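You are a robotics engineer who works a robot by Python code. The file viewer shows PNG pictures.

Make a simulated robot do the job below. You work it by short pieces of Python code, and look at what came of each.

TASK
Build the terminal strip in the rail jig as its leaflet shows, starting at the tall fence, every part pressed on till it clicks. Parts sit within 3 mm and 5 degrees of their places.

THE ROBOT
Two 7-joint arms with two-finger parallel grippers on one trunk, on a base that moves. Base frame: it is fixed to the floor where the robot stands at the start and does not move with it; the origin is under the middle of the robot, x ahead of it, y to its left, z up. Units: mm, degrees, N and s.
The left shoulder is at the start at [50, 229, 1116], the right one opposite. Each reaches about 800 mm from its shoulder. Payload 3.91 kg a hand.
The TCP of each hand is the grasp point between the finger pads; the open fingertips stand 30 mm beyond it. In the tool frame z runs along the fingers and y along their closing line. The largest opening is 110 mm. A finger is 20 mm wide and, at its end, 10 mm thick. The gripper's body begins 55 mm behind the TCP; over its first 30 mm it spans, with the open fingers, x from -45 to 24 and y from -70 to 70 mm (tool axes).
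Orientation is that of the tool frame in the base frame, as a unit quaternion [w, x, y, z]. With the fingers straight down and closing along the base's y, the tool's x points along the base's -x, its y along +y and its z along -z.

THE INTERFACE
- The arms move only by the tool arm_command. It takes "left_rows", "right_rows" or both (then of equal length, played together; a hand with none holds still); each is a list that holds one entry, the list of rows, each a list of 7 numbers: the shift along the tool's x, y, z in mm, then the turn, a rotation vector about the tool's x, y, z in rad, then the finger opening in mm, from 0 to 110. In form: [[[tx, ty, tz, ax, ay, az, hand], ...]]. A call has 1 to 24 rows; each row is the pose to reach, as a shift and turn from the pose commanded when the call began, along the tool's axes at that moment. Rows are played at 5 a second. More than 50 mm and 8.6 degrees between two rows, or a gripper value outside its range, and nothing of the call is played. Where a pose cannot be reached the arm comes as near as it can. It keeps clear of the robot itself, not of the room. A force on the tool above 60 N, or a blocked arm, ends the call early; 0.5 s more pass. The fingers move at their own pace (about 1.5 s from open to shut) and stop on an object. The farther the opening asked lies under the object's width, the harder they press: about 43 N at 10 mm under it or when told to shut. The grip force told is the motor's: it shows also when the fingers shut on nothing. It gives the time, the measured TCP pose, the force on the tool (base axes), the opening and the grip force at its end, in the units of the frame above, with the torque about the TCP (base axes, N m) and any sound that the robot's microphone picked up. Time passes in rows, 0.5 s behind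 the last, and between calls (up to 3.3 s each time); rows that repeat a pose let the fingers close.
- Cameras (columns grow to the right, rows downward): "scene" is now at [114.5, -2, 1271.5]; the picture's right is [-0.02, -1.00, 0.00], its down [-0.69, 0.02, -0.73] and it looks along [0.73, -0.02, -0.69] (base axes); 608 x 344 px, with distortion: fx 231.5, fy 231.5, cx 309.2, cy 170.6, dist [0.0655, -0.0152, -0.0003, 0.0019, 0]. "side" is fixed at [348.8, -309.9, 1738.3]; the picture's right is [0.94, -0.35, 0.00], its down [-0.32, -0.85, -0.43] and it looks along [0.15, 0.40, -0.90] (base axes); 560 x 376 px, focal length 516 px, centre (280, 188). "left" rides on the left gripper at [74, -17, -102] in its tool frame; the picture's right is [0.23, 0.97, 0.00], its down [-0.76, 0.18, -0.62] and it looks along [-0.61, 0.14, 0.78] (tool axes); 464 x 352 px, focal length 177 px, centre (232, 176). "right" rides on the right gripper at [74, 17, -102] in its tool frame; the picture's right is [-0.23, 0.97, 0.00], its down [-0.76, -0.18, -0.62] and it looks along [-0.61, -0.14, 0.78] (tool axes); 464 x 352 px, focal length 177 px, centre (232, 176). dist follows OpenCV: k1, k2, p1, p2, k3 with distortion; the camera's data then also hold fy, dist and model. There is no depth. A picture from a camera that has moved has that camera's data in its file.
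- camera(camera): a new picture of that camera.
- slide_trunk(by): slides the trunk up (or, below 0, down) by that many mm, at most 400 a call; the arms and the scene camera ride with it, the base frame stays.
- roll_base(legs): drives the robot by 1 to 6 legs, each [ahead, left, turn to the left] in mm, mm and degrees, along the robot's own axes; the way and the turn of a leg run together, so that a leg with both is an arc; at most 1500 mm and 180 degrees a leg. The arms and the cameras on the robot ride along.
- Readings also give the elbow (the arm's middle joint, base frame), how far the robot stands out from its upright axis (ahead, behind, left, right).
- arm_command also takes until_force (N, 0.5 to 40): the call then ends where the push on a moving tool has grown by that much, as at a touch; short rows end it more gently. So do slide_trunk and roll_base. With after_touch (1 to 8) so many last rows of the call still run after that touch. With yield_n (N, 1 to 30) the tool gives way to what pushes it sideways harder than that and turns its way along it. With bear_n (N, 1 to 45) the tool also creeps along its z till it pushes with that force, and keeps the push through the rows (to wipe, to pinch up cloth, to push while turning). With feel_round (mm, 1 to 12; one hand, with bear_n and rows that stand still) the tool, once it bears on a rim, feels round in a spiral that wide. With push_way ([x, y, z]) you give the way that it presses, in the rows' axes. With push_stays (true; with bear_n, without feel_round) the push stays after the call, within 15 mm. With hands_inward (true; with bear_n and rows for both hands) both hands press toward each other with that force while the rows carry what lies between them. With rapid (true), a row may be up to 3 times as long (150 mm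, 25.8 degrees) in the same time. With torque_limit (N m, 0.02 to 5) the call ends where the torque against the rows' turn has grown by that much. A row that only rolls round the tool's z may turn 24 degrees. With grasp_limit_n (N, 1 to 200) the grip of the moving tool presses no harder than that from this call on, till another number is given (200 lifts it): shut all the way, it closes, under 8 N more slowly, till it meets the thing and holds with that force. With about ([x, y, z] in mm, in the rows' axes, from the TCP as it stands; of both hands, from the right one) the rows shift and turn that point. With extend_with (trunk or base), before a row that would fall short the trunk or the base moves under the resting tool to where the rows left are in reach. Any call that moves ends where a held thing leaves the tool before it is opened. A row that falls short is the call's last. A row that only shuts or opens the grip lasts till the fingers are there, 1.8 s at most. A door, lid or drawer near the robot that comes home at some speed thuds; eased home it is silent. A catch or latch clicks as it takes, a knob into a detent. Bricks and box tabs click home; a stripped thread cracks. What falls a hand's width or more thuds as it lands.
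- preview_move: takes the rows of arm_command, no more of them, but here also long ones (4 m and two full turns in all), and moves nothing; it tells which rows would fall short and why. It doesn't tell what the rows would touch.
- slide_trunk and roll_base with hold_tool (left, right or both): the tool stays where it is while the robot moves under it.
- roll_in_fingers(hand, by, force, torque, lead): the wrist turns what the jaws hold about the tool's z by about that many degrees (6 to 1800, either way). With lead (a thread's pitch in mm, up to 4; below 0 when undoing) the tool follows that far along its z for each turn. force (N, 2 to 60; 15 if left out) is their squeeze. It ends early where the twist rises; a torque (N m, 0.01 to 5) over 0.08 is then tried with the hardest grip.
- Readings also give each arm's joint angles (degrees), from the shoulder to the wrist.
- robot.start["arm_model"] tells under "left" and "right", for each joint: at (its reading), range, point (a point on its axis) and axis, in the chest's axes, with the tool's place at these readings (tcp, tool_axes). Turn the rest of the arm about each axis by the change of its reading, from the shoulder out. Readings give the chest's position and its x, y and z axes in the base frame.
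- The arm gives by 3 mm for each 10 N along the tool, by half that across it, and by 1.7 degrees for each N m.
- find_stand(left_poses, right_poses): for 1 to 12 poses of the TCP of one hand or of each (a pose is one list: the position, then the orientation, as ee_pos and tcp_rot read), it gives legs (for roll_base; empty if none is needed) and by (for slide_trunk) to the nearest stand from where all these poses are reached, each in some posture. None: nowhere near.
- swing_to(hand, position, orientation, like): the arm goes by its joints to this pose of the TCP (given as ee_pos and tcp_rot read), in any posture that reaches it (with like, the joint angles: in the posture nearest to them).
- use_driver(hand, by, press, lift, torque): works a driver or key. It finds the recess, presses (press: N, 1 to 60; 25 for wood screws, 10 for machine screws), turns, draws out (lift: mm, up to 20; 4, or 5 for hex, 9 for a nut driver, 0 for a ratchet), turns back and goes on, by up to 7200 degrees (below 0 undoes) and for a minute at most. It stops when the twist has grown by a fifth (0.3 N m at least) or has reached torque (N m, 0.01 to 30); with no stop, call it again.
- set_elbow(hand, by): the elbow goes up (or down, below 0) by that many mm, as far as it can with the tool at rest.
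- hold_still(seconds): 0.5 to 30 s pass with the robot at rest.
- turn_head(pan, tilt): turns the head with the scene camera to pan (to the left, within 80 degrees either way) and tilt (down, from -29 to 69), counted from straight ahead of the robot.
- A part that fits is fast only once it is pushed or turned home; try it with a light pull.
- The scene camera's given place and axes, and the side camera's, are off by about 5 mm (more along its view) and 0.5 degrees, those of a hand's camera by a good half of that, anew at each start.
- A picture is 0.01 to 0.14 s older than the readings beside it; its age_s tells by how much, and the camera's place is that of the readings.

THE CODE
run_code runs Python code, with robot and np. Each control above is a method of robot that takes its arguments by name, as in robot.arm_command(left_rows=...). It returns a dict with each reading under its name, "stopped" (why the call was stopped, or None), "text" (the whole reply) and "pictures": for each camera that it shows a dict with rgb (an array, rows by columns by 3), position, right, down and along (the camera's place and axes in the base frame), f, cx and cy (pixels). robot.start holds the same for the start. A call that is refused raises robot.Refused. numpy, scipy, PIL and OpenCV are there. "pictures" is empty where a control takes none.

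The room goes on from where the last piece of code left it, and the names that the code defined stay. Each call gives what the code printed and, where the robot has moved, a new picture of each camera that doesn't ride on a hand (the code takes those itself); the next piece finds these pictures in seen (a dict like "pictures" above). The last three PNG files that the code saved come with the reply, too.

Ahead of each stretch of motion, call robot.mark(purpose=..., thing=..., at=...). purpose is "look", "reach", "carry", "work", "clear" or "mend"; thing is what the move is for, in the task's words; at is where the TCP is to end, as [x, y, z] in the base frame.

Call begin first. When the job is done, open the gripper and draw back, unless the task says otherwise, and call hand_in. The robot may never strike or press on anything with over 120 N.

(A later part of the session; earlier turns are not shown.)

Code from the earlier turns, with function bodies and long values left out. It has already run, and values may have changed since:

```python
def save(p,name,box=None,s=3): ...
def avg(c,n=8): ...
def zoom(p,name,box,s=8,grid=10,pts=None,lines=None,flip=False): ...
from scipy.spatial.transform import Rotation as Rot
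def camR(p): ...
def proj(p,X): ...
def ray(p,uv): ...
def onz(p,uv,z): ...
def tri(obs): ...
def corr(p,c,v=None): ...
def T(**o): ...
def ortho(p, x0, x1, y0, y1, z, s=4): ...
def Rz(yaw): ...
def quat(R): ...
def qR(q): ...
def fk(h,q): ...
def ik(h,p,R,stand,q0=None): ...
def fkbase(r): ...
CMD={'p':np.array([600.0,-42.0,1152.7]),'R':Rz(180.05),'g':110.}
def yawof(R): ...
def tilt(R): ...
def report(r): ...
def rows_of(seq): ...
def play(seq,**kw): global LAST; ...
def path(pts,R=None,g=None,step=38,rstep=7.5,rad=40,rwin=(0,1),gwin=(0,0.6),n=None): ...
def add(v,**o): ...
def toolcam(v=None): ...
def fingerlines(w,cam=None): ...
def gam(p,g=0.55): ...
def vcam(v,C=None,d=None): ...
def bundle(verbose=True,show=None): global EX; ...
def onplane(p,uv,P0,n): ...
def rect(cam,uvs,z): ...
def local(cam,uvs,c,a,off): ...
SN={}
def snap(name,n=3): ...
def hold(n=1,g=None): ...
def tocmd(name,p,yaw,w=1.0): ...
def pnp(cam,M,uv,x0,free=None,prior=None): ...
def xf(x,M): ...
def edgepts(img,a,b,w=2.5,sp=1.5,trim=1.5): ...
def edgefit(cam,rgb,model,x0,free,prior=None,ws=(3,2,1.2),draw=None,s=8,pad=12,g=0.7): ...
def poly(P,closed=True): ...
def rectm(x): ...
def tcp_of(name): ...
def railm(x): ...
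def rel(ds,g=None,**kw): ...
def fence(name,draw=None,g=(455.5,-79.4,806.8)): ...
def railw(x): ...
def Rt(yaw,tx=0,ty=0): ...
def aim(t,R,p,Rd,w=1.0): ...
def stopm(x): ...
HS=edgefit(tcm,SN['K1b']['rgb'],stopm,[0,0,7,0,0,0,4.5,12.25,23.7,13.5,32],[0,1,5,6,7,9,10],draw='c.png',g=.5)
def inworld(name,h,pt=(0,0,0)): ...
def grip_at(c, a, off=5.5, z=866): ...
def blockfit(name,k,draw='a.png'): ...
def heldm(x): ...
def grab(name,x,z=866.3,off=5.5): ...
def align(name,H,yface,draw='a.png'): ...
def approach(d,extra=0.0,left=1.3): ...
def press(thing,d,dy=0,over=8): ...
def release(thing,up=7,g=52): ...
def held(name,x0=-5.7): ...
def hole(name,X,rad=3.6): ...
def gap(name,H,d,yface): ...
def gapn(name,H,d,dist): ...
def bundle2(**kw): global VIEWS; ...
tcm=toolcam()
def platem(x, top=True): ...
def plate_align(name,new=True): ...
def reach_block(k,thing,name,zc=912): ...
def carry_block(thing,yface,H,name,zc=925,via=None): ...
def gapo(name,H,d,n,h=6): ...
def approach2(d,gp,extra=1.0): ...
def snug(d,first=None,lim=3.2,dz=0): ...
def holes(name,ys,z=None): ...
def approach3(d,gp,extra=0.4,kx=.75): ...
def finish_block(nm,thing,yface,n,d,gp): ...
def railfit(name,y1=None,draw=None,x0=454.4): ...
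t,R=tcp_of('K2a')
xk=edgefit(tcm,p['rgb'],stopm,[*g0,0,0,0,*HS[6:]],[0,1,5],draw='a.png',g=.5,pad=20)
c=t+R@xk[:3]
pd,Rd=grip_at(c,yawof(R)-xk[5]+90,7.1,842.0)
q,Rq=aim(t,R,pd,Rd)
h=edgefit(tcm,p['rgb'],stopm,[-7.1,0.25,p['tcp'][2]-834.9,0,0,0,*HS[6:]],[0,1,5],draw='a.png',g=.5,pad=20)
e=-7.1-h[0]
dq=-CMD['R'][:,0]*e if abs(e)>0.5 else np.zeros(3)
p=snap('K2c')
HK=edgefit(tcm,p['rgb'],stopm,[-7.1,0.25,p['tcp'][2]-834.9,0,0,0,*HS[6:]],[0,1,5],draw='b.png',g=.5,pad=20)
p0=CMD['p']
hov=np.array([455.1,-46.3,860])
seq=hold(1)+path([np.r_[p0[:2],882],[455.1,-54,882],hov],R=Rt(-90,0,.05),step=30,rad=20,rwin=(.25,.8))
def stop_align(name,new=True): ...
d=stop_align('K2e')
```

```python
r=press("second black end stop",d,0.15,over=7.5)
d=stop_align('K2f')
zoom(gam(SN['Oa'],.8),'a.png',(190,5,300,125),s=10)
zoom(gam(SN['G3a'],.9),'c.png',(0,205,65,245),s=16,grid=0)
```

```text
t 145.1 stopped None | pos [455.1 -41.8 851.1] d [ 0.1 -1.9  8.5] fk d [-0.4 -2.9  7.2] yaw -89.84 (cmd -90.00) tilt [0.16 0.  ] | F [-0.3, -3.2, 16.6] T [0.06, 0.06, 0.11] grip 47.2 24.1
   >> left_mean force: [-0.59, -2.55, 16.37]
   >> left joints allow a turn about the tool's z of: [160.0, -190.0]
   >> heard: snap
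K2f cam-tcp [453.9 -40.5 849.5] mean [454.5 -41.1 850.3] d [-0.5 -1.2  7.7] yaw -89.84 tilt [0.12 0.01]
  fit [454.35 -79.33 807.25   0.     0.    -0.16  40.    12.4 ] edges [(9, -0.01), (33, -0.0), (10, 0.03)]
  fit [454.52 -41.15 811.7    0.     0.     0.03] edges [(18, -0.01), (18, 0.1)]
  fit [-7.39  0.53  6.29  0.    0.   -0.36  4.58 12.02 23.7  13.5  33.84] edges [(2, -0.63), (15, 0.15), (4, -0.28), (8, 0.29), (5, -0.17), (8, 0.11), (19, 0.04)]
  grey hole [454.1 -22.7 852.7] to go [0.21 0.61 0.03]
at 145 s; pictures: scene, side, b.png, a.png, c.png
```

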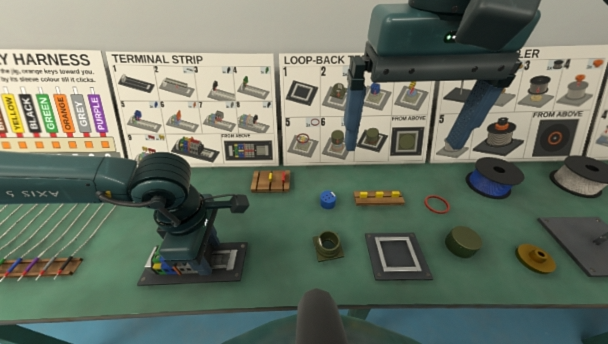

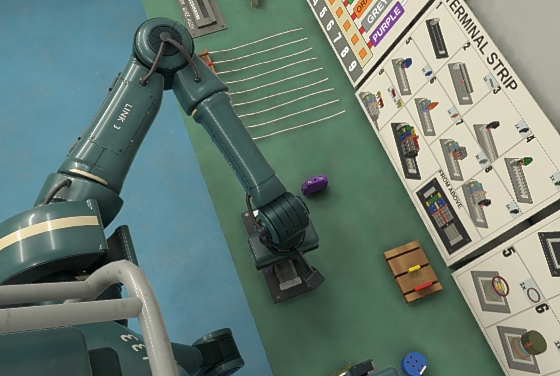

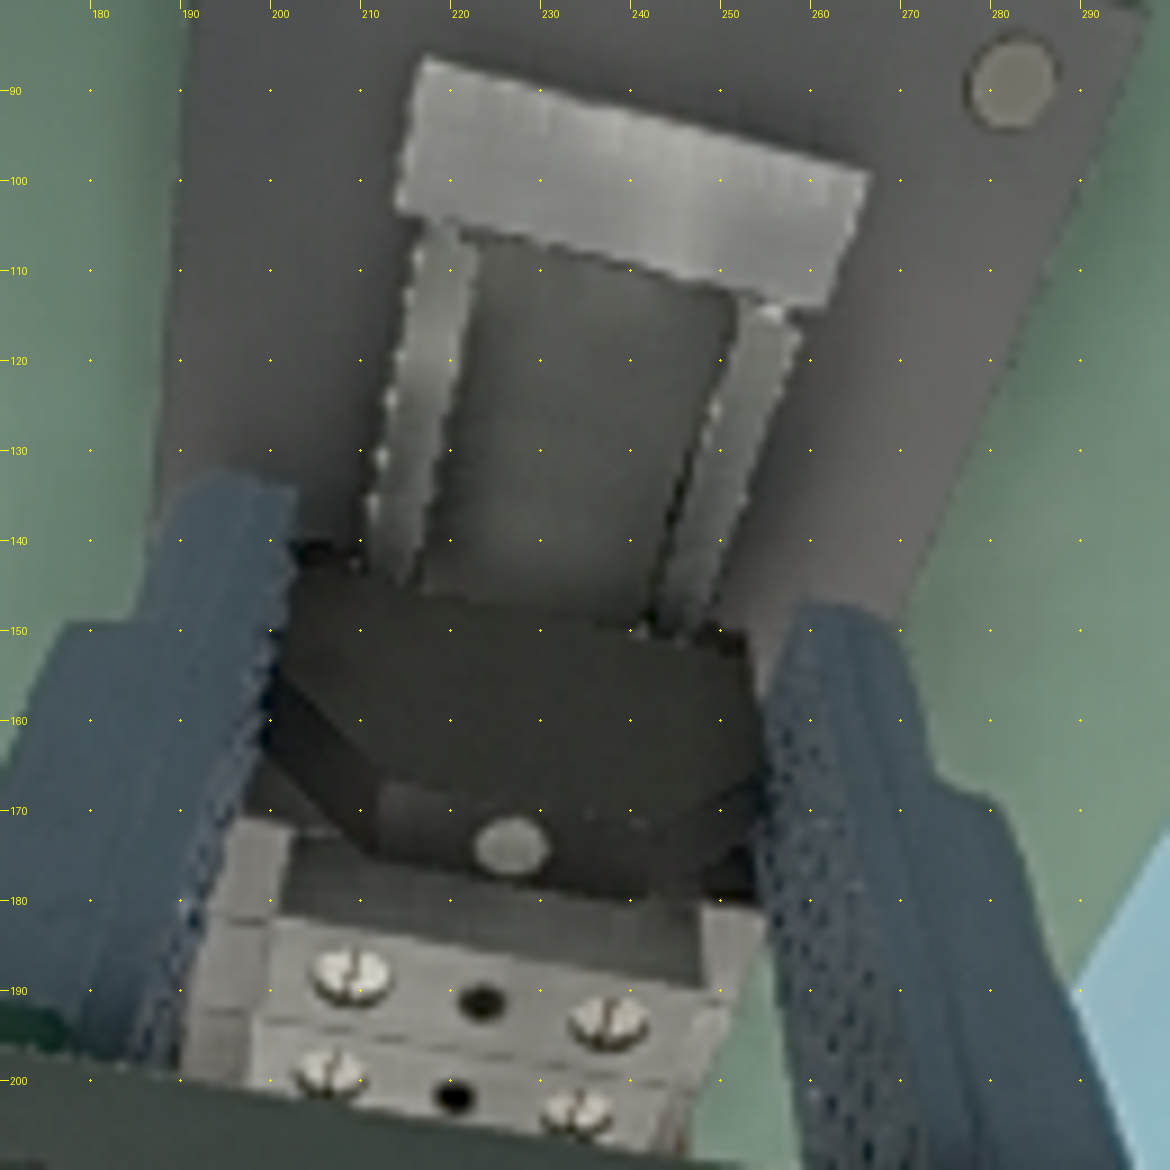

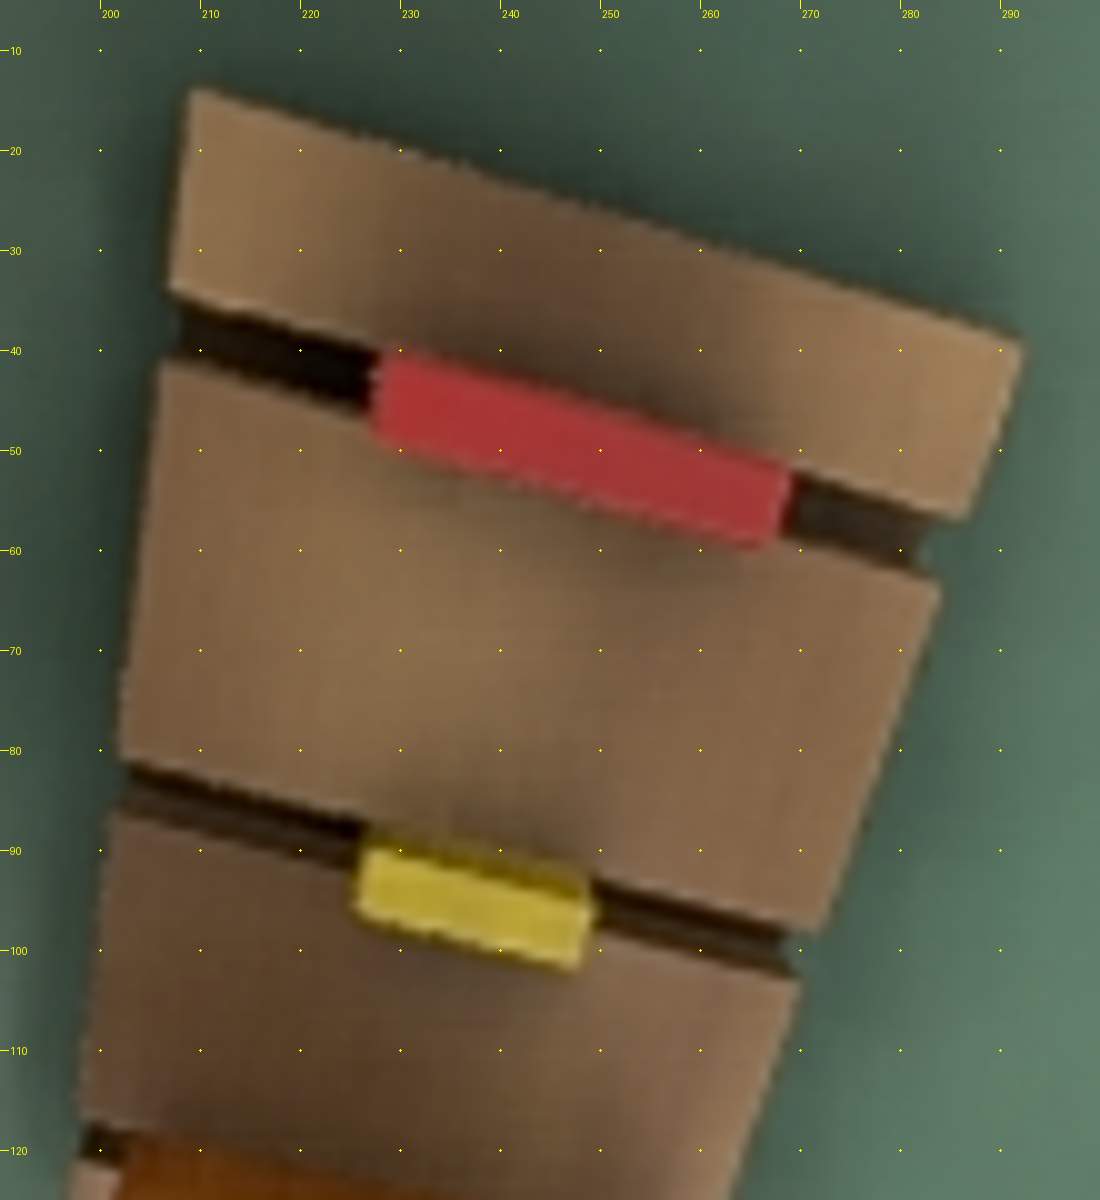

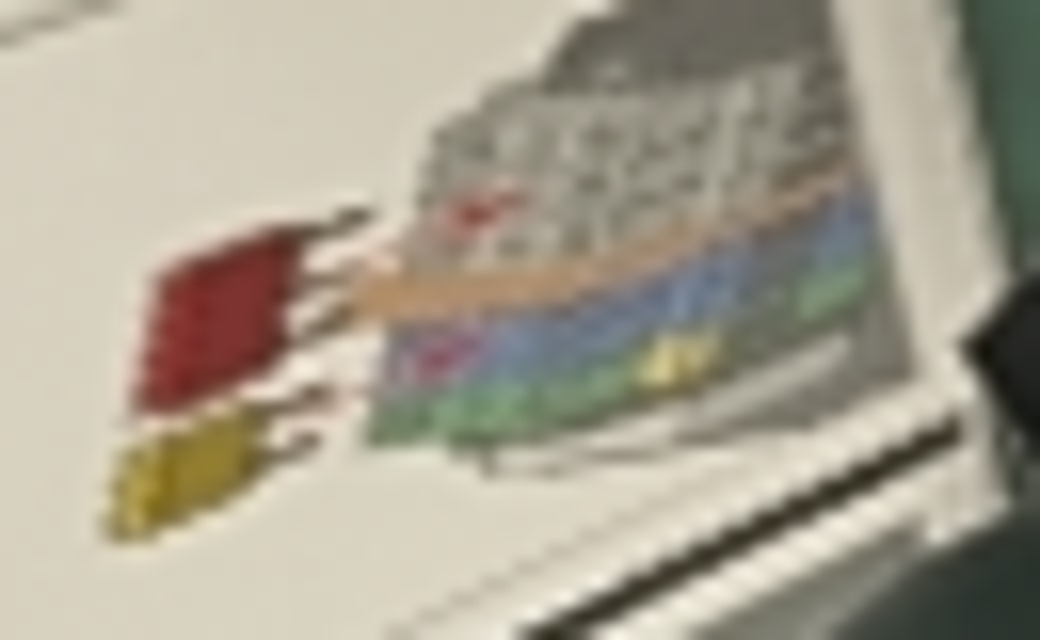

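```python
r=release("second black end stop",up=6.4,g=62)
robot.mark(purpose="reach",thing="red bridge",at=[674.2,-172.9,848.5])
seq=path([np.r_[CMD['p'][:2]+[0,-8],897],[674.7,-172.9,897],[674.7,-172.9,868]],R=Rz(180),g=24,step=34,rad=22,rwin=(.15,.9),gwin=(.25,.8))
pv=robot.preview_move(left_rows=[rows_of(seq)])['text']; print(len(seq),pv); assert pv.startswith('every row')
r=play(seq+[seq[-1]])
p=snap('Ra'); save(gam(p,.8),'c.png',s=2.5); zoom(gam(p,.8),'b.png',(180,95,310,195),s=10)
```

```text
t 146.0 stopped None | pos [453.4 -40.3 849.6] d [-1.9  0.1  0.6] fk d [-0.2 -0.7 -1.2] yaw -89.84 (cmd -90.00) tilt [-0.16 -0.  ] | F [0.1, 0.1, -0.3] T [-0.02, 0.0, 0.0] grip 62.1 0.1
   >> left joints allow a turn about the tool's z of: [160.0, -190.0]
21 every row is in reach
t 150.6 stopped None | pos [ 672.7 -172.6  866.6] d [-2.   0.3 -1.4] fk d [-0.9  1.3 -1.7] yaw 180.00 (cmd -180.00) tilt [-0.11 -0.23] | F [-0.5, -0.1, 1.0] T [0.04, 0.02, 0.02] grip 23.9 0.2
   >> left joints allow a turn about the tool's z of: [40.0, -310.0]
Ra cam-tcp [ 674.3 -172.5  867.3] mean [ 673.5 -172.6  867. ] d [-1.2  0.3 -1. ] yaw -179.96 tilt [-0.18 -0.21]
at 151 s; pictures: scene, side, c.png, b.png
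```

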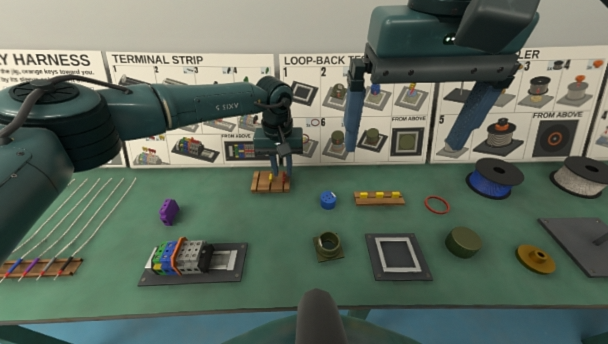

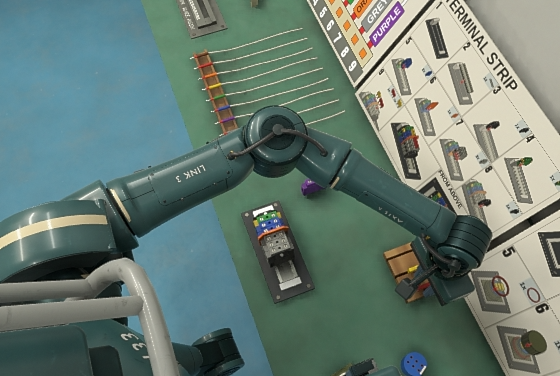

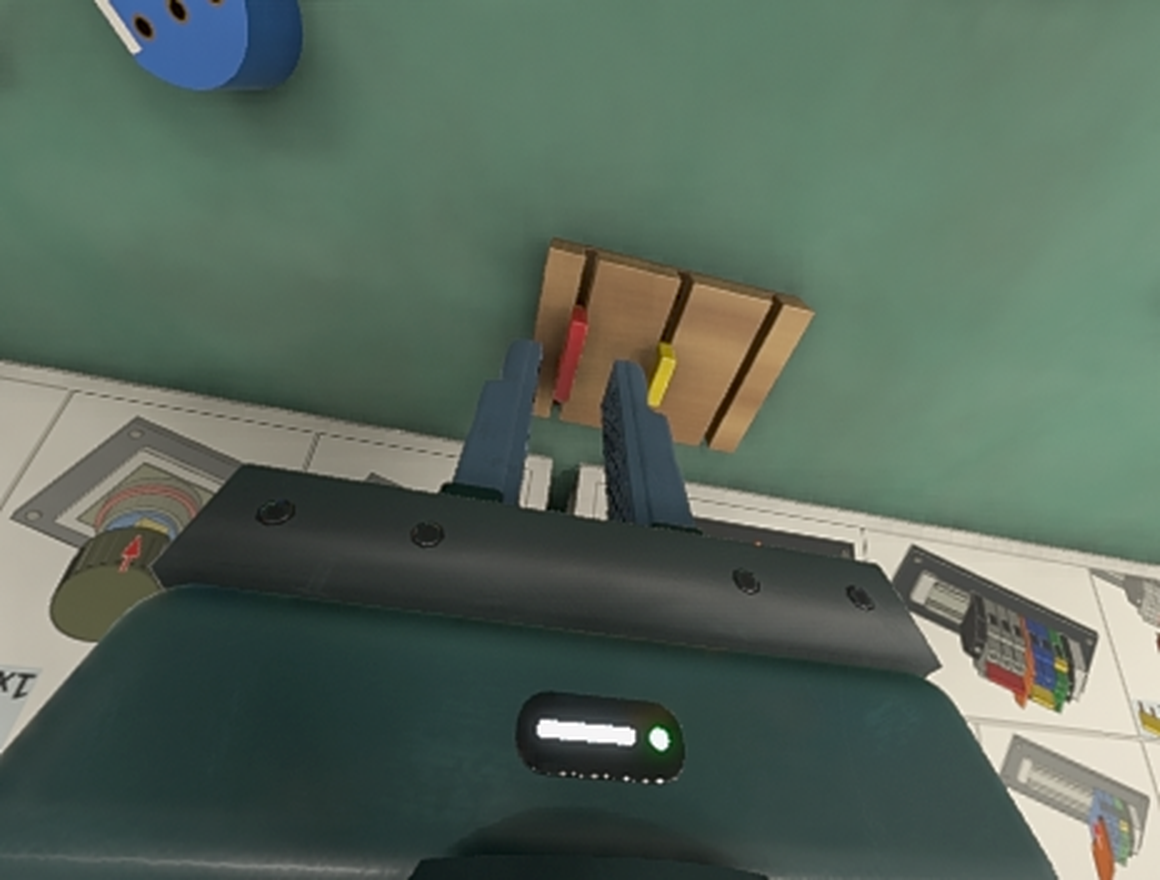

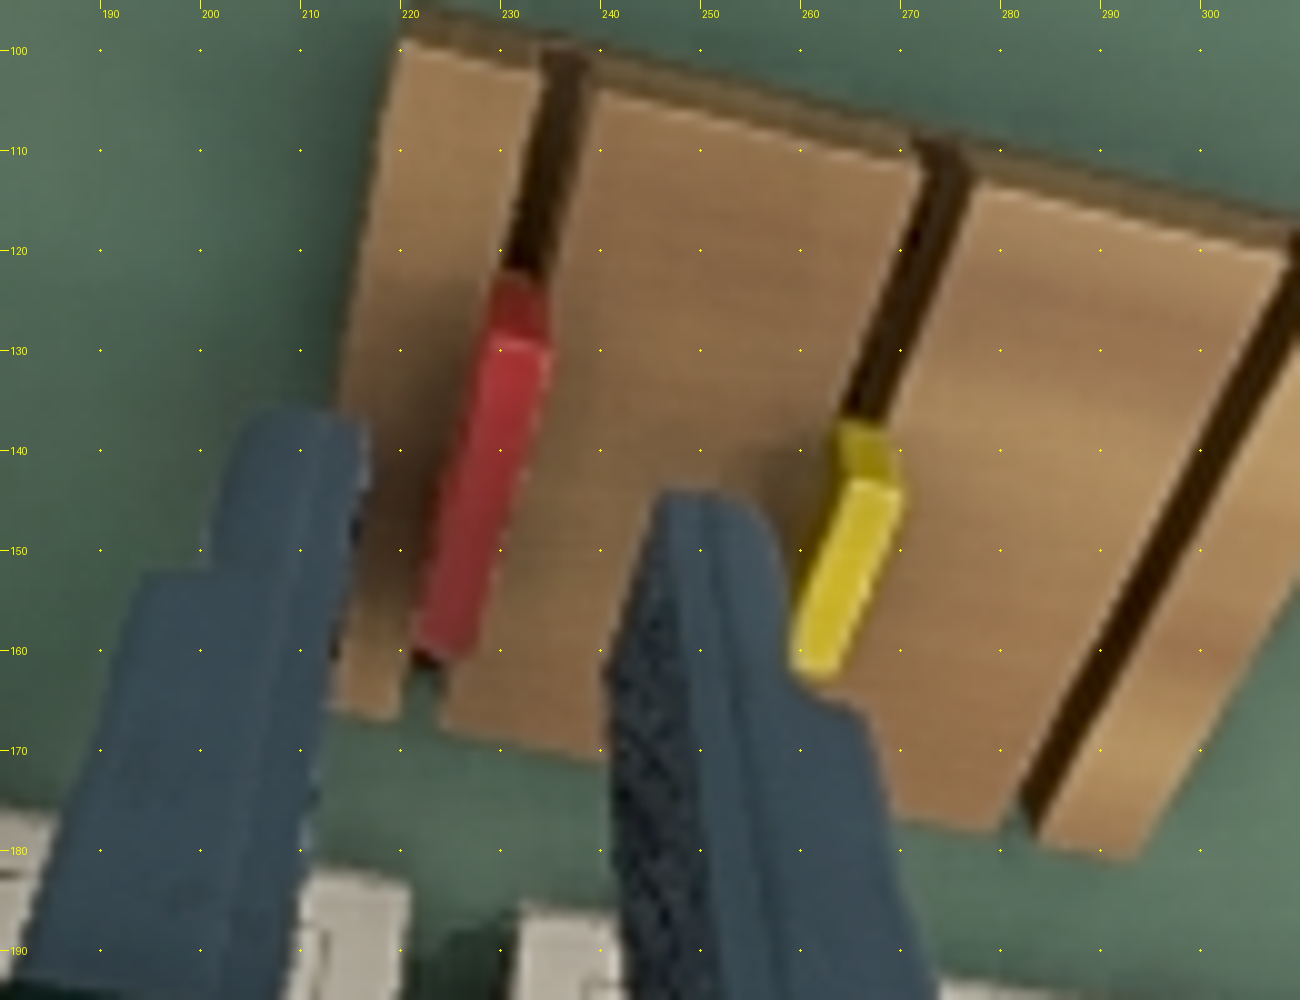

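```python
add('Oa',d_1=(228,39.6),d_2=(269.5,52),d_3=(267.3,60),d_4=(226.8,48.6),y_1=(226.2,89.4),y_2=(249.8,95),y_3=(248,102.3),y_4=(225.2,96.8),h_3=(270.2,103.2),h_4=(201.2,86),h_5=(292.5,39.5),h_6=(284.3,63.4),s_fr=(370.4,160.4),s_nr=(409.2,168.6))
add('Ra',d_2=(228.5,128.3),d_3=(235.2,129.6),d_4=(227,161.2),d_1=(221.2,160),y_2=(264.7,142.3),y_3=(270.7,143.7),y_4=(263.5,163),y_1=(258.6,162),h_3=(277.7,112.8),h_5=(219.8,98.6),h_6=(239.7,103.6),y_b2=(263.5,136.5))
add('B2a',h_5=(138,82.7),h_6=(143.8,102.3))
XP=bundle2(show=('y_','d_','h_')); tcm=toolcam()
t,R=tcp_of('Ra'); print(t,yawof(R),tilt(R))
ZB=np.mean([XP[k][2] for k in ('d_1','d_2','d_3','d_4','y_1','y_2','y_3','y_4')]); print(ZB)
for nm in ('Oa','Ra'):
    xd=edgefit(vcam(nm),SN[nm]['rgb'],rectm,[674.2,-172.9,ZB,0,0,0,33.5,6],[0,1,5,6,7],ws=(1.5,1.2),draw='a.png')
    xy=edgefit(vcam(nm),SN[nm]['rgb'],rectm,[674.4,-137.7,ZB,0,0,0,21.3,6],[0,1,5,6,7],ws=(1.5,1.2))
```

```text
cost 142.04453413303284 428 EX [  9.5  30.   23.2 -62.6  45.   24.7]
scene [-5.91  2.05  5.31  0.15  0.01  0.09] [1.13 1.61 1.02 0.16 0.12 0.1 ]
side [-1.15 -2.15  1.98 -0.19 -0.06 -0.13] [2.56 2.32 1.27 0.13 0.15 0.09]
left [ 3.27 -0.59 -2.71 -0.03  0.26  0.08] [0.25 0.39 0.53 0.08 0.08 0.06]
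right [-0.12 -0.9  -5.59 -0.09 -0.04  0.22] [1.28 1.53 1.2  0.19 0.16 0.13]
  view scene [ 0.22  0.07 -0.26 -0.01  0.02  0.01]
  view left [ 0.11  0.44 -0.72  0.01 -0.    0.03]
  view right [-0.01 -0.08 -0.16 -0.01 -0.    0.02]
  view L0 [ 0.07 -0.72 -0.05 -0.11  0.    0.04]
  view L1 [-0.05 -0.34 -0.18  0.07  0.03 -0.04]
  view S1 [-0.35 -0.02  0.3   0.01 -0.02 -0.  ]
  view L3 [-0.11 -0.12  0.09  0.   -0.01  0.09]
  view L5 [ 0.63 -0.17 -0.24 -0.02 -0.   -0.04]
  view L6 [-0.09 -0.08 -0.34  0.01 -0.01  0.03]
  view K1a [-0.65 -0.39 -0.28 -0.08 -0.01 -0.07]
  view GRa [-0.05 -0.07  0.21 -0.01 -0.02  0.01]
  view B2a [-0.06  0.01 -0.27  0.01  0.01 -0.  ]
  view Oa [-0.4   0.06  0.26  0.02  0.06  0.02]
  view Ra [ 0.59 -0.16  0.32 -0.02 -0.03 -0.04]
y_1 [ 685.5 -140.9  825.5] [0.4 0.4 0.9] maxerr 1.0
y_2 [ 663.7 -141.3  826. ] [0.4 0.4 0.9] maxerr 0.2
y_3 [ 663.7 -135.3  826.3] [0.4 0.4 0.9] maxerr 0.4
y_4 [ 685.1 -135.1  826.3] [0.4 0.4 0.9] maxerr 0.2
y_b2 [ 663.5 -141.1  814.3] [0.6 0.4 1.3] maxerr 0.2
h_1 [639.8 -88.4 812.8] [0.4 0.5 1.1] maxerr 0.4
h_2 [ 709.5 -105.4  812.4] [1.  0.7 1.6] maxerr 0.2
h_3 [ 639.7 -135.8  813.1] [0.3 0.3 0.9] maxerr 0.5
h_4 [ 709.  -135.4  813.3] [0.5 0.4 0.9] maxerr 0.6
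d_1 [ 691.3 -175.9  825.9] [0.4 0.4 0.9] maxerr 0.3
d_2 [ 657.8 -176.   826.7] [0.4 0.3 0.8] maxerr 0.4
d_3 [ 657.6 -170.3  826.9] [0.4 0.3 0.8] maxerr 0.1
d_4 [ 691.1 -170.2  826.1] [0.4 0.4 0.9] maxerr 0.2
y_c [ 674.7 -138.   825.6] [0.5 0.4 1. ] maxerr 0.2
d_c [ 674.1 -173.2  826.7] [0.6 0.4 1.1] maxerr 0.4
h_5 [ 639.7 -187.8  812.9] [0.4 0.3 0.9] maxerr 0.2
h_6 [ 639.6 -170.6  812.9] [0.4 0.3 0.9] maxerr 0.2
[ 673.40417232 -171.91369065  866.58404553] -179.97573348232703 [-0.21201659 -0.16353348]
826.2238276922418
  fit [ 674.37 -173.06  826.22    0.      0.      0.1    33.73    5.82] edges [(27, 0.01), (4, -0.0), (27, -0.02), (5, 0.03)]
  fit [ 674.49 -138.1   826.22    0.      0.     -0.4    21.18    5.59] edges [(14, -0.01), (3, 0.0), (14, -0.02), (3, 0.07)]
  fit [ 674.62 -173.02  826.22    0.      0.     -1.58   33.41    5.82] edges [(20, -0.01), (3, 0.03), (20, -0.1), (2, 0.0)]
  fit [ 674.41 -138.07  826.22    0.      0.      0.68   21.04    5.63] edges [(12, 0.02), (3, 0.03), (12, -0.0), (2, 0.0)]
at 151 s; pictures: a.png
```

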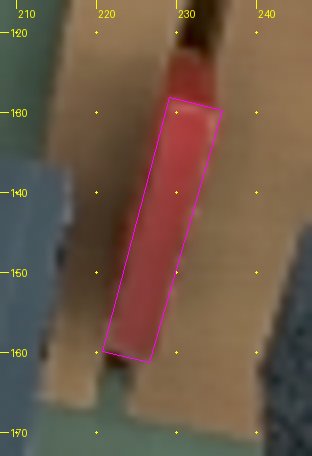

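```python
q,Rq=aim(t,R,[674.45,-173.35,848.3],Rz(180),0.8)
seq=path([q+[0,0,11],q],R=Rq,g=15,step=7,rwin=(0,.5),gwin=(.3,1))
r=play(seq+[seq[-1]]*2)
p=snap('Rb'); zoom(gam(p,.8),'b.png',(190,100,300,195),s=11,lines=[proj(tcm,np.array(s)) for s in rectm(np.array([0,.25,22.1,0,0,0,33.5,5.7]))])
xy=edgefit(vcam('Rb'),p['rgb'],lambda x:[xf(x,s) for s in ([[0,3.5,0],[0,31,0]],[[2,2.5,0],[10,2.5,0]],[[2,32.3,0],[16,32.3,0]],[[0,39,0],[0,66,0]],[[2,67.8,0],[60,67.8,0]])],[639.7,-173.1,813,0,0,0],[0,1],draw='a.png',ws=(2,1.2))
```

```text
t 151.9 stopped None | pos [ 673.5 -174.1  849.3] d [-2.   0.  -0.1] fk d [-1.4  1.5 -1.3] yaw 179.89 (cmd 179.98) tilt [ 0.34 -0.11] | F [0.1, -0.1, -1.0] T [-0.01, -0.01, -0.01] grip 14.9 0.1
   >> left_mean force: [-0.24, 0.21, 0.16]
   >> left joints allow a turn about the tool's z of: [40.0, -300.0]
Rb cam-tcp [ 674.2 -173.9  850.1] mean [ 673.9 -174.   849.7] d [-1.6  0.1  0.3] yaw 179.96 tilt [ 0.35 -0.16]
  fit [ 640.35 -174.09  813.      0.      0.      0.  ] edges [(21, -0.0), (5, 0.19), (10, -0.31), (19, -0.0), (38, 0.09)]
at 152 s; pictures: scene, side, b.png, a.png
```

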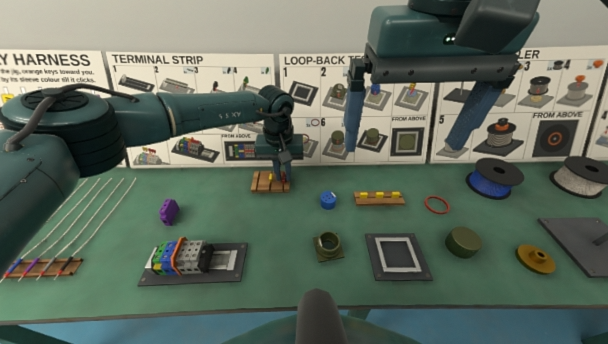

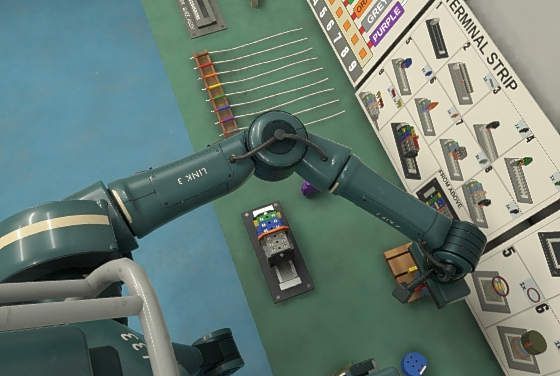

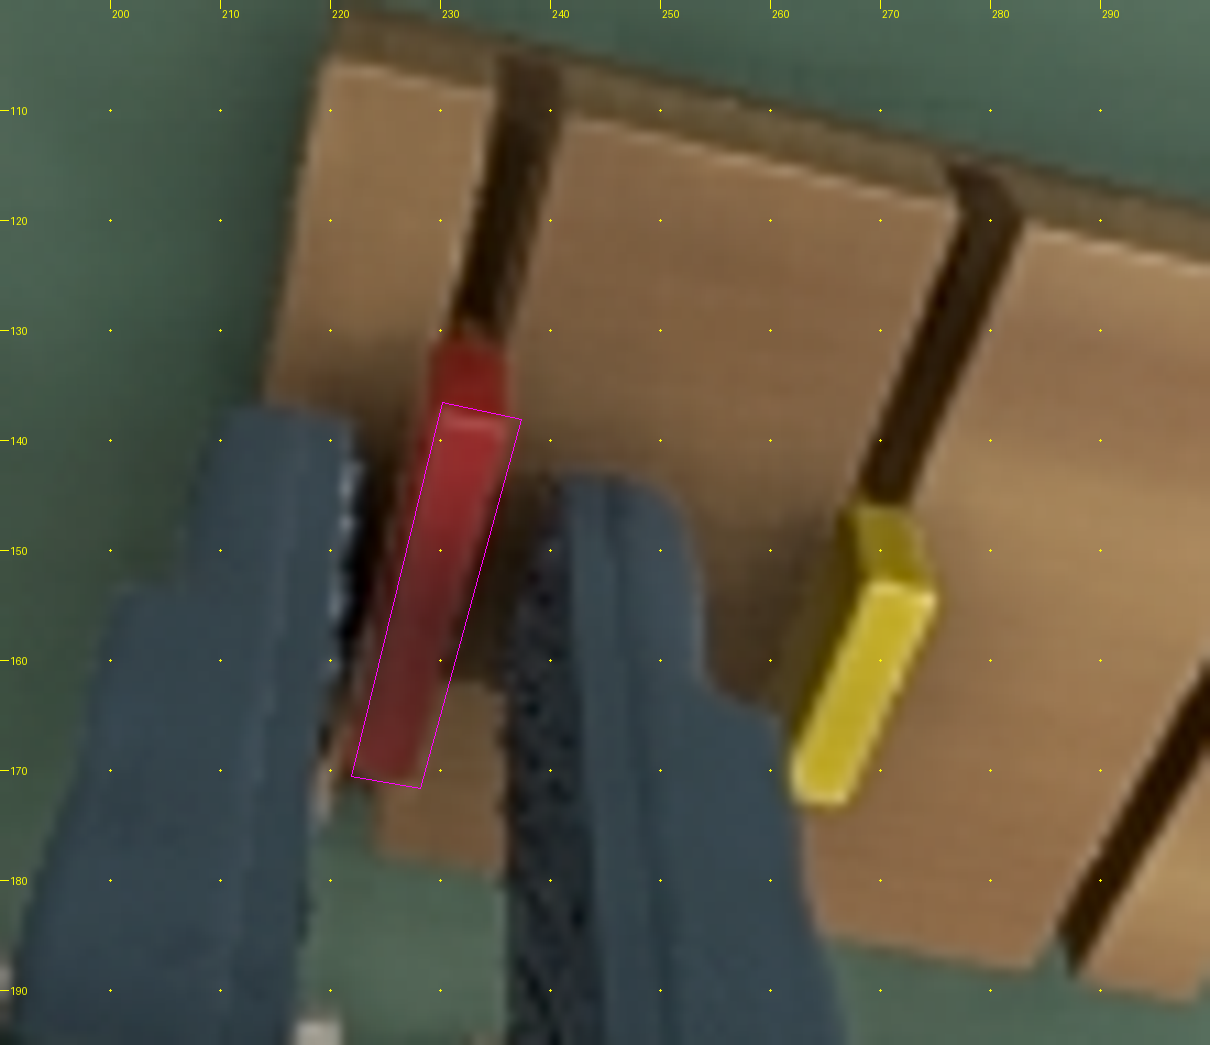

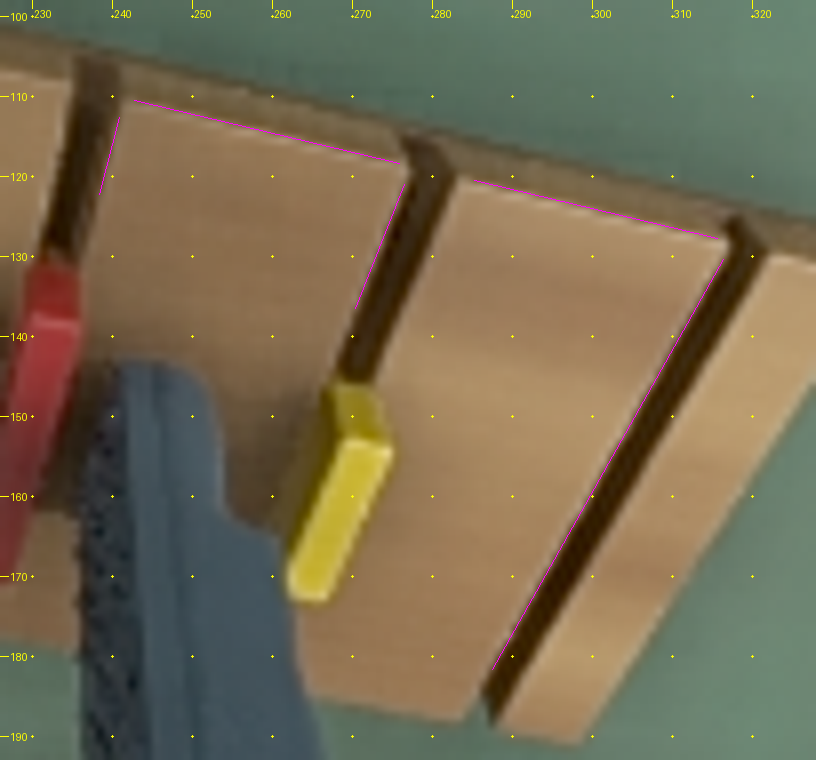

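```python
q=CMD['p']+[0.3,-0.35,-0.4]
r=play([(q,CMD['R'],15),(q,CMD['R'],3.0),(q,CMD['R'],3.0),(q,CMD['R'],3.0)],grasp_limit_n=7.5)
p=snap('Rc'); zoom(gam(p,.7),'b.png',(190,100,300,195),s=11,lines=[proj(tcm,np.array(s)) for s in rectm(np.array([0,.25,22.1,0,0,0,33.5,5.7]))])
```

```text
t 153.4 stopped None | pos [ 673.3 -174.2  849.2] d [-2.5  0.3  0.2] fk d [-2.2  1.6 -1. ] yaw 179.89 (cmd 179.98) tilt [ 0.34 -0.11] | F [-0.4, -0.1, 0.4] T [0.01, 0.0, -0.01] grip 5.2 10.4
   >> left_mean force: [0.2, 0.1, -0.39]
   >> left joints allow a turn about the tool's z of: [40.0, -300.0]
Rc cam-tcp [ 674.1 -174.1  850. ] mean [ 673.7 -174.1  849.6] d [-2.1  0.4  0.6] yaw 179.95 tilt [ 0.34 -0.16]
at 153 s; pictures: scene, side, b.png
```

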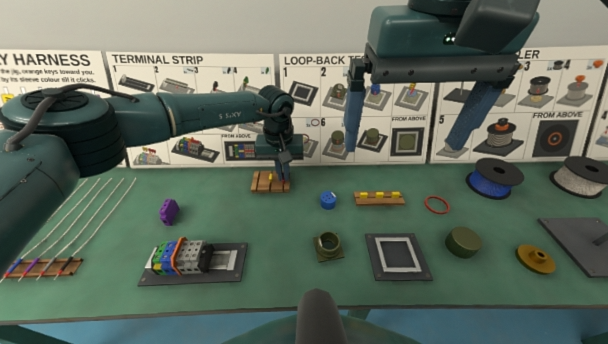

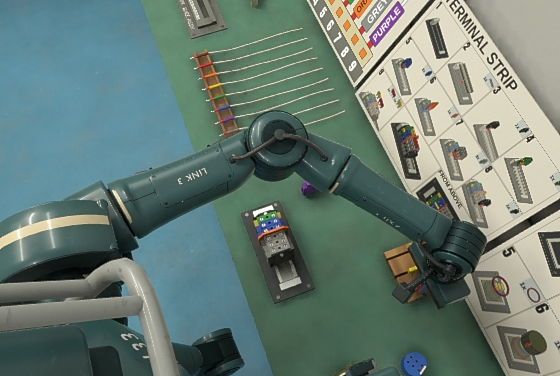

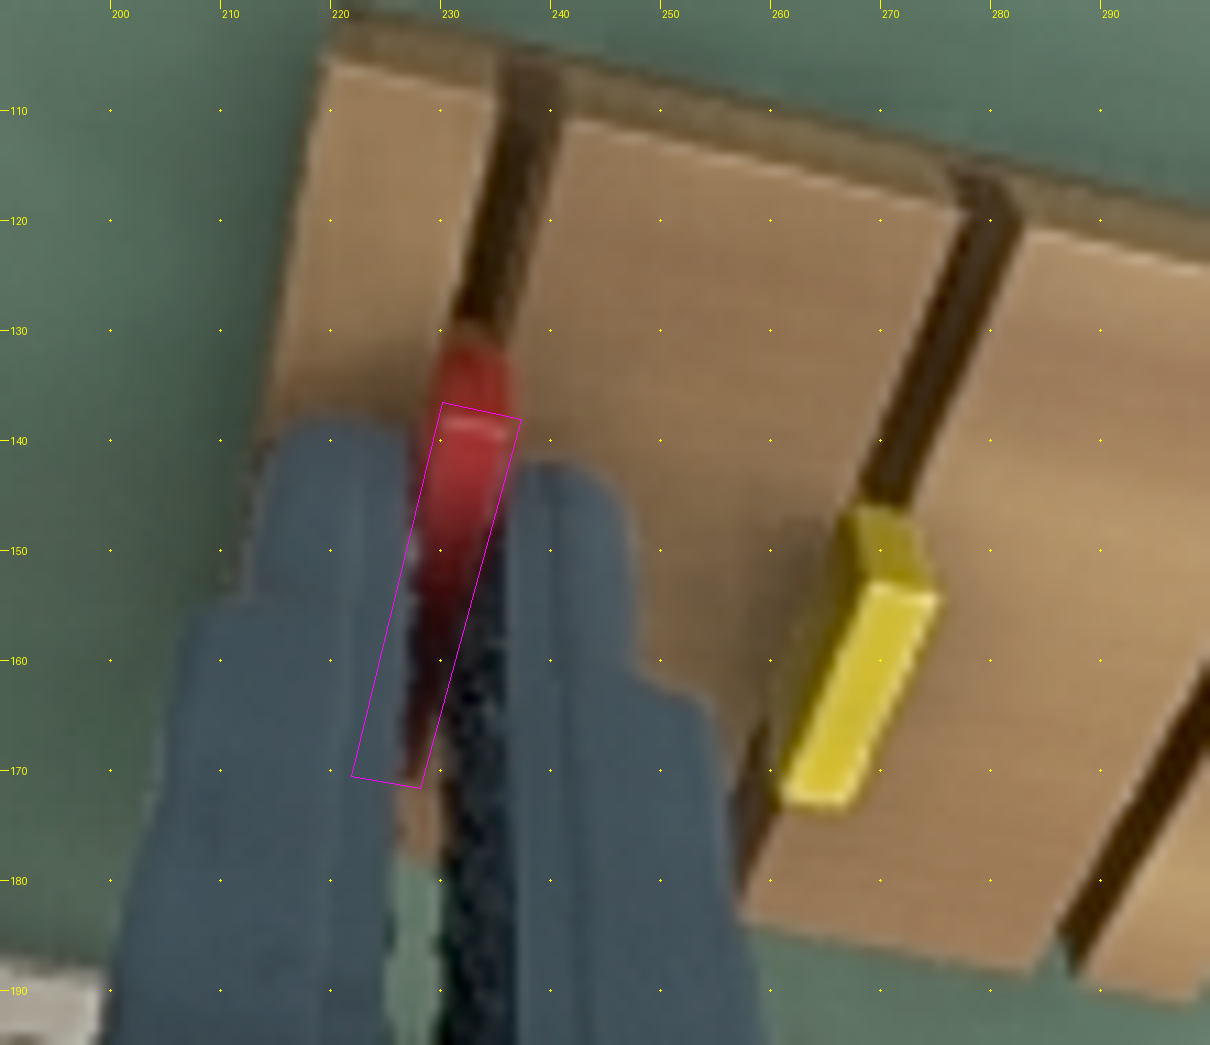

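```python
r=play(hold(1,0),grasp_limit_n=26)
p=snap('Rd'); zoom(gam(p,.7),'b.png',(205,115,285,185),s=14,lines=[proj(tcm,np.array(s)) for s in rectm(np.array([-1,.25,23,0,0,0,33.5,5.7]))])
xy=edgefit(vcam('Rd'),p['rgb'],lambda x:[xf(x,s) for s in ([[0,3.5,0],[0,31,0]],[[2,32.3,0],[16,32.3,0]],[[0,39,0],[0,66,0]],[[2,67.8,0],[60,67.8,0]],[[2,84.8,0],[66,84.8,0]],[[2,-14.7,0],[20,-14.7,0]],[[69.5,40,0],[69.5,66,0]])],[640,-174,813,0,0,0],[0,1,2],draw='a.png',ws=(2,1.2))
t,R=tcp_of('Rd'); c=np.array([674.45,-173.1,826.2])+xy[:3]-[639.7,-173.1,813]
HR=np.r_[R.T@(c-t),np.degrees(Rot.from_matrix(R.T@Rz(180)).as_rotvec())]; print(HR)
print([onz(tcm,uv,HR[2]).round(1) for uv in [(230,137.7),(236.7,139)]])
```

```text
t 154.0 stopped None | pos [ 673.3 -174.2  849.2] d [-2.5  0.3  0.2] fk d [-2.2  1.6 -1. ] yaw 179.89 (cmd 179.98) tilt [ 0.34 -0.11] | F [-0.7, -0.2, -0.4] T [-0.04, 0.01, -0.04] grip 4.9 24.2
   >> left_mean force: [0.13, -0.22, -0.2]
   >> left joints allow a turn about the tool's z of: [40.0, -300.0]
Rd cam-tcp [ 674.1 -174.1  850. ] mean [ 673.7 -174.1  849.6] d [-2.1  0.4  0.6] yaw 179.95 tilt [ 0.34 -0.16]
  fit [ 640.23 -174.32  813.35    0.      0.      0.  ] edges [(21, -0.0), (10, -0.4), (19, -0.0), (38, 0.0), (41, 0.0), (13, 0.0), (14, 0.1)]
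[-1.14737754 -0.12424564 23.05127462 -0.16231526  0.34141502 -0.04921067]
[array([15.4, -2.5, 23.1]), array([15.5,  2.9, 23.1])]
at 154 s; pictures: scene, side, b.png, a.png
```

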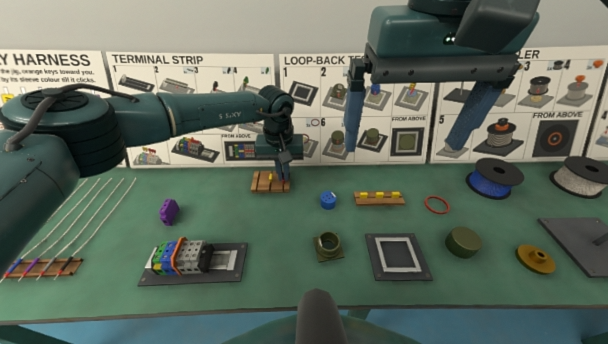

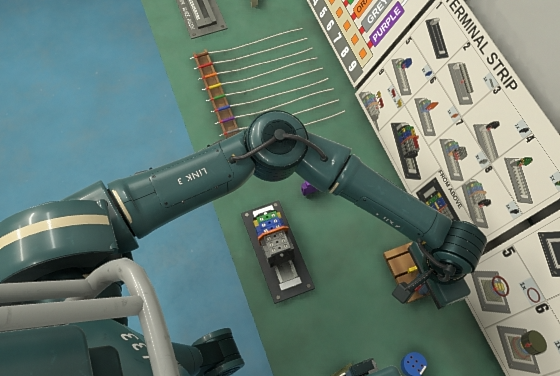

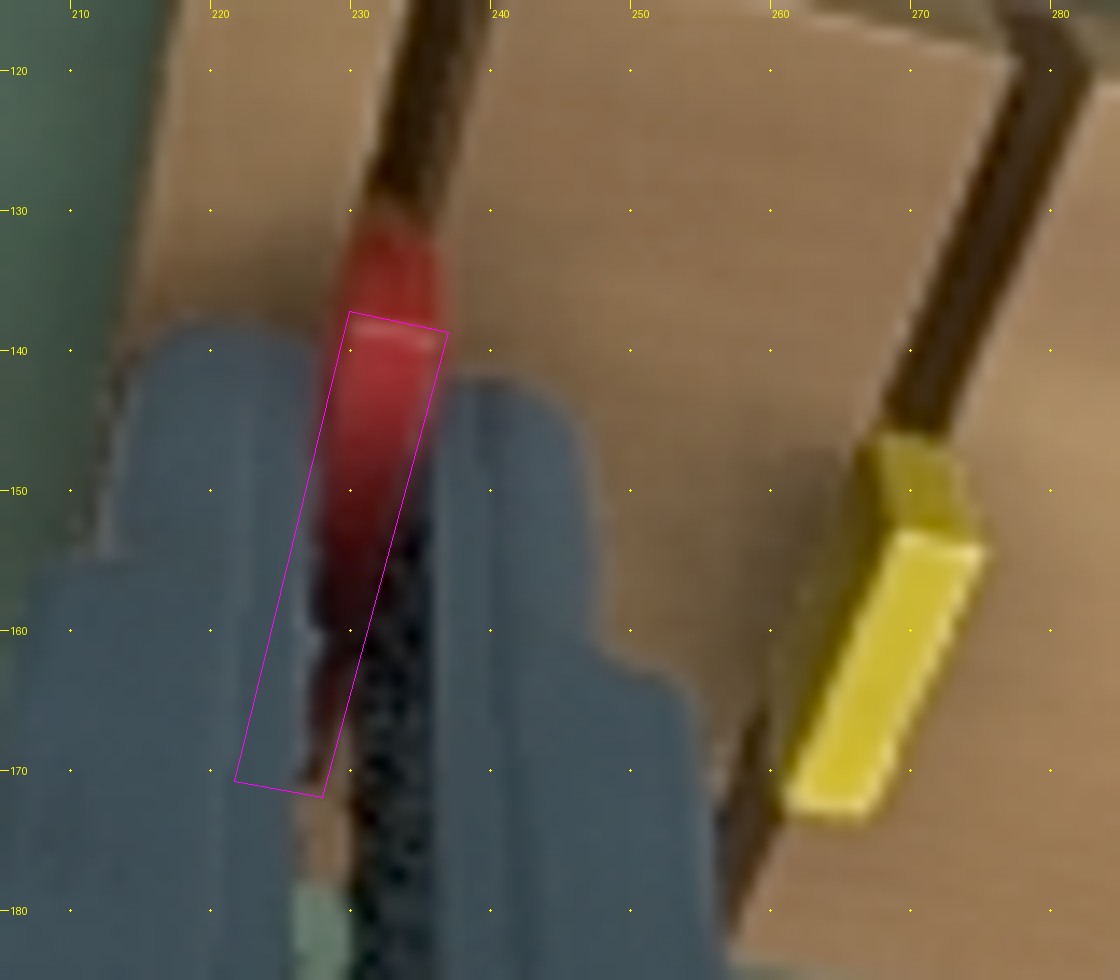

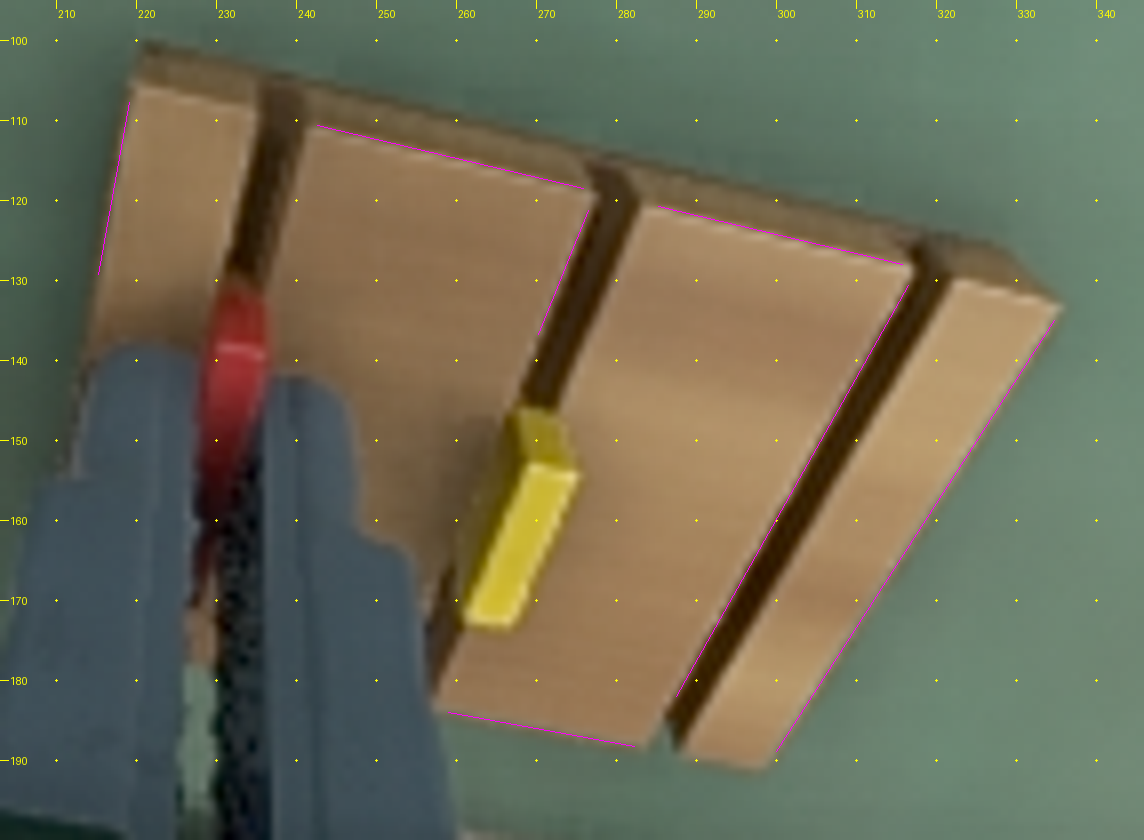

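```python
HR[1]=0.2; HR[3]=0; HR[5]=0
def carry_bridge(thing,hov,zc):
    robot.mark(purpose="carry",thing=thing,at=[454,float(hov[1]),888])
    p0=CMD['p'].copy(); R0=CMD['R']
    pre=[(p0+[0,0,2],R0,0),(p0+[0,0,7],R0,0),(p0+[0,0,15],R0,0)]
    CMD['p']=p0+[0,0,15]
    seq=path([np.r_[p0[:2],zc-25],np.r_[hov[:2],zc+8]+[25,-20,0],np.r_[hov[:2],zc],hov],R=Rt(-90,0,0),step=38,rstep=8.2,rad=25,rwin=(.08,.88))
    CMD['p']=p0; print(len(seq))
    seq=pre+seq; seq=seq+[seq[-1]]*min(2,24-len(seq))
    return play(seq)
r=carry_bridge("red bridge",np.array([455.3,-12,910]),922)
p=snap('Re',5); zoom(gam(p,.7),'b.png',(185,85,285,195),s=12)
```

```text
18
t 158.7 stopped None | pos [453.7 -11.9 908.7] d [-1.6  0.1 -1.3] fk d [-2.4  0.4 -0.1] yaw -90.00 (cmd -90.00) tilt [ 0.   -0.32] | F [1.4, -0.3, -0.6] T [-0.01, 0.02, 0.01] grip 4.9 23.9
   >> left_mean force: [0.38, -0.24, -0.6]
   >> left joints allow a turn about the tool's z of: [150.0, -190.0]
Re cam-tcp [453.1 -10.1 908.7] mean [453.4 -11.  908.7] d [-1.9  1.  -1.3] yaw -89.99 tilt [-0.   -0.25]
at 159 s; pictures: scene, side, b.png
```

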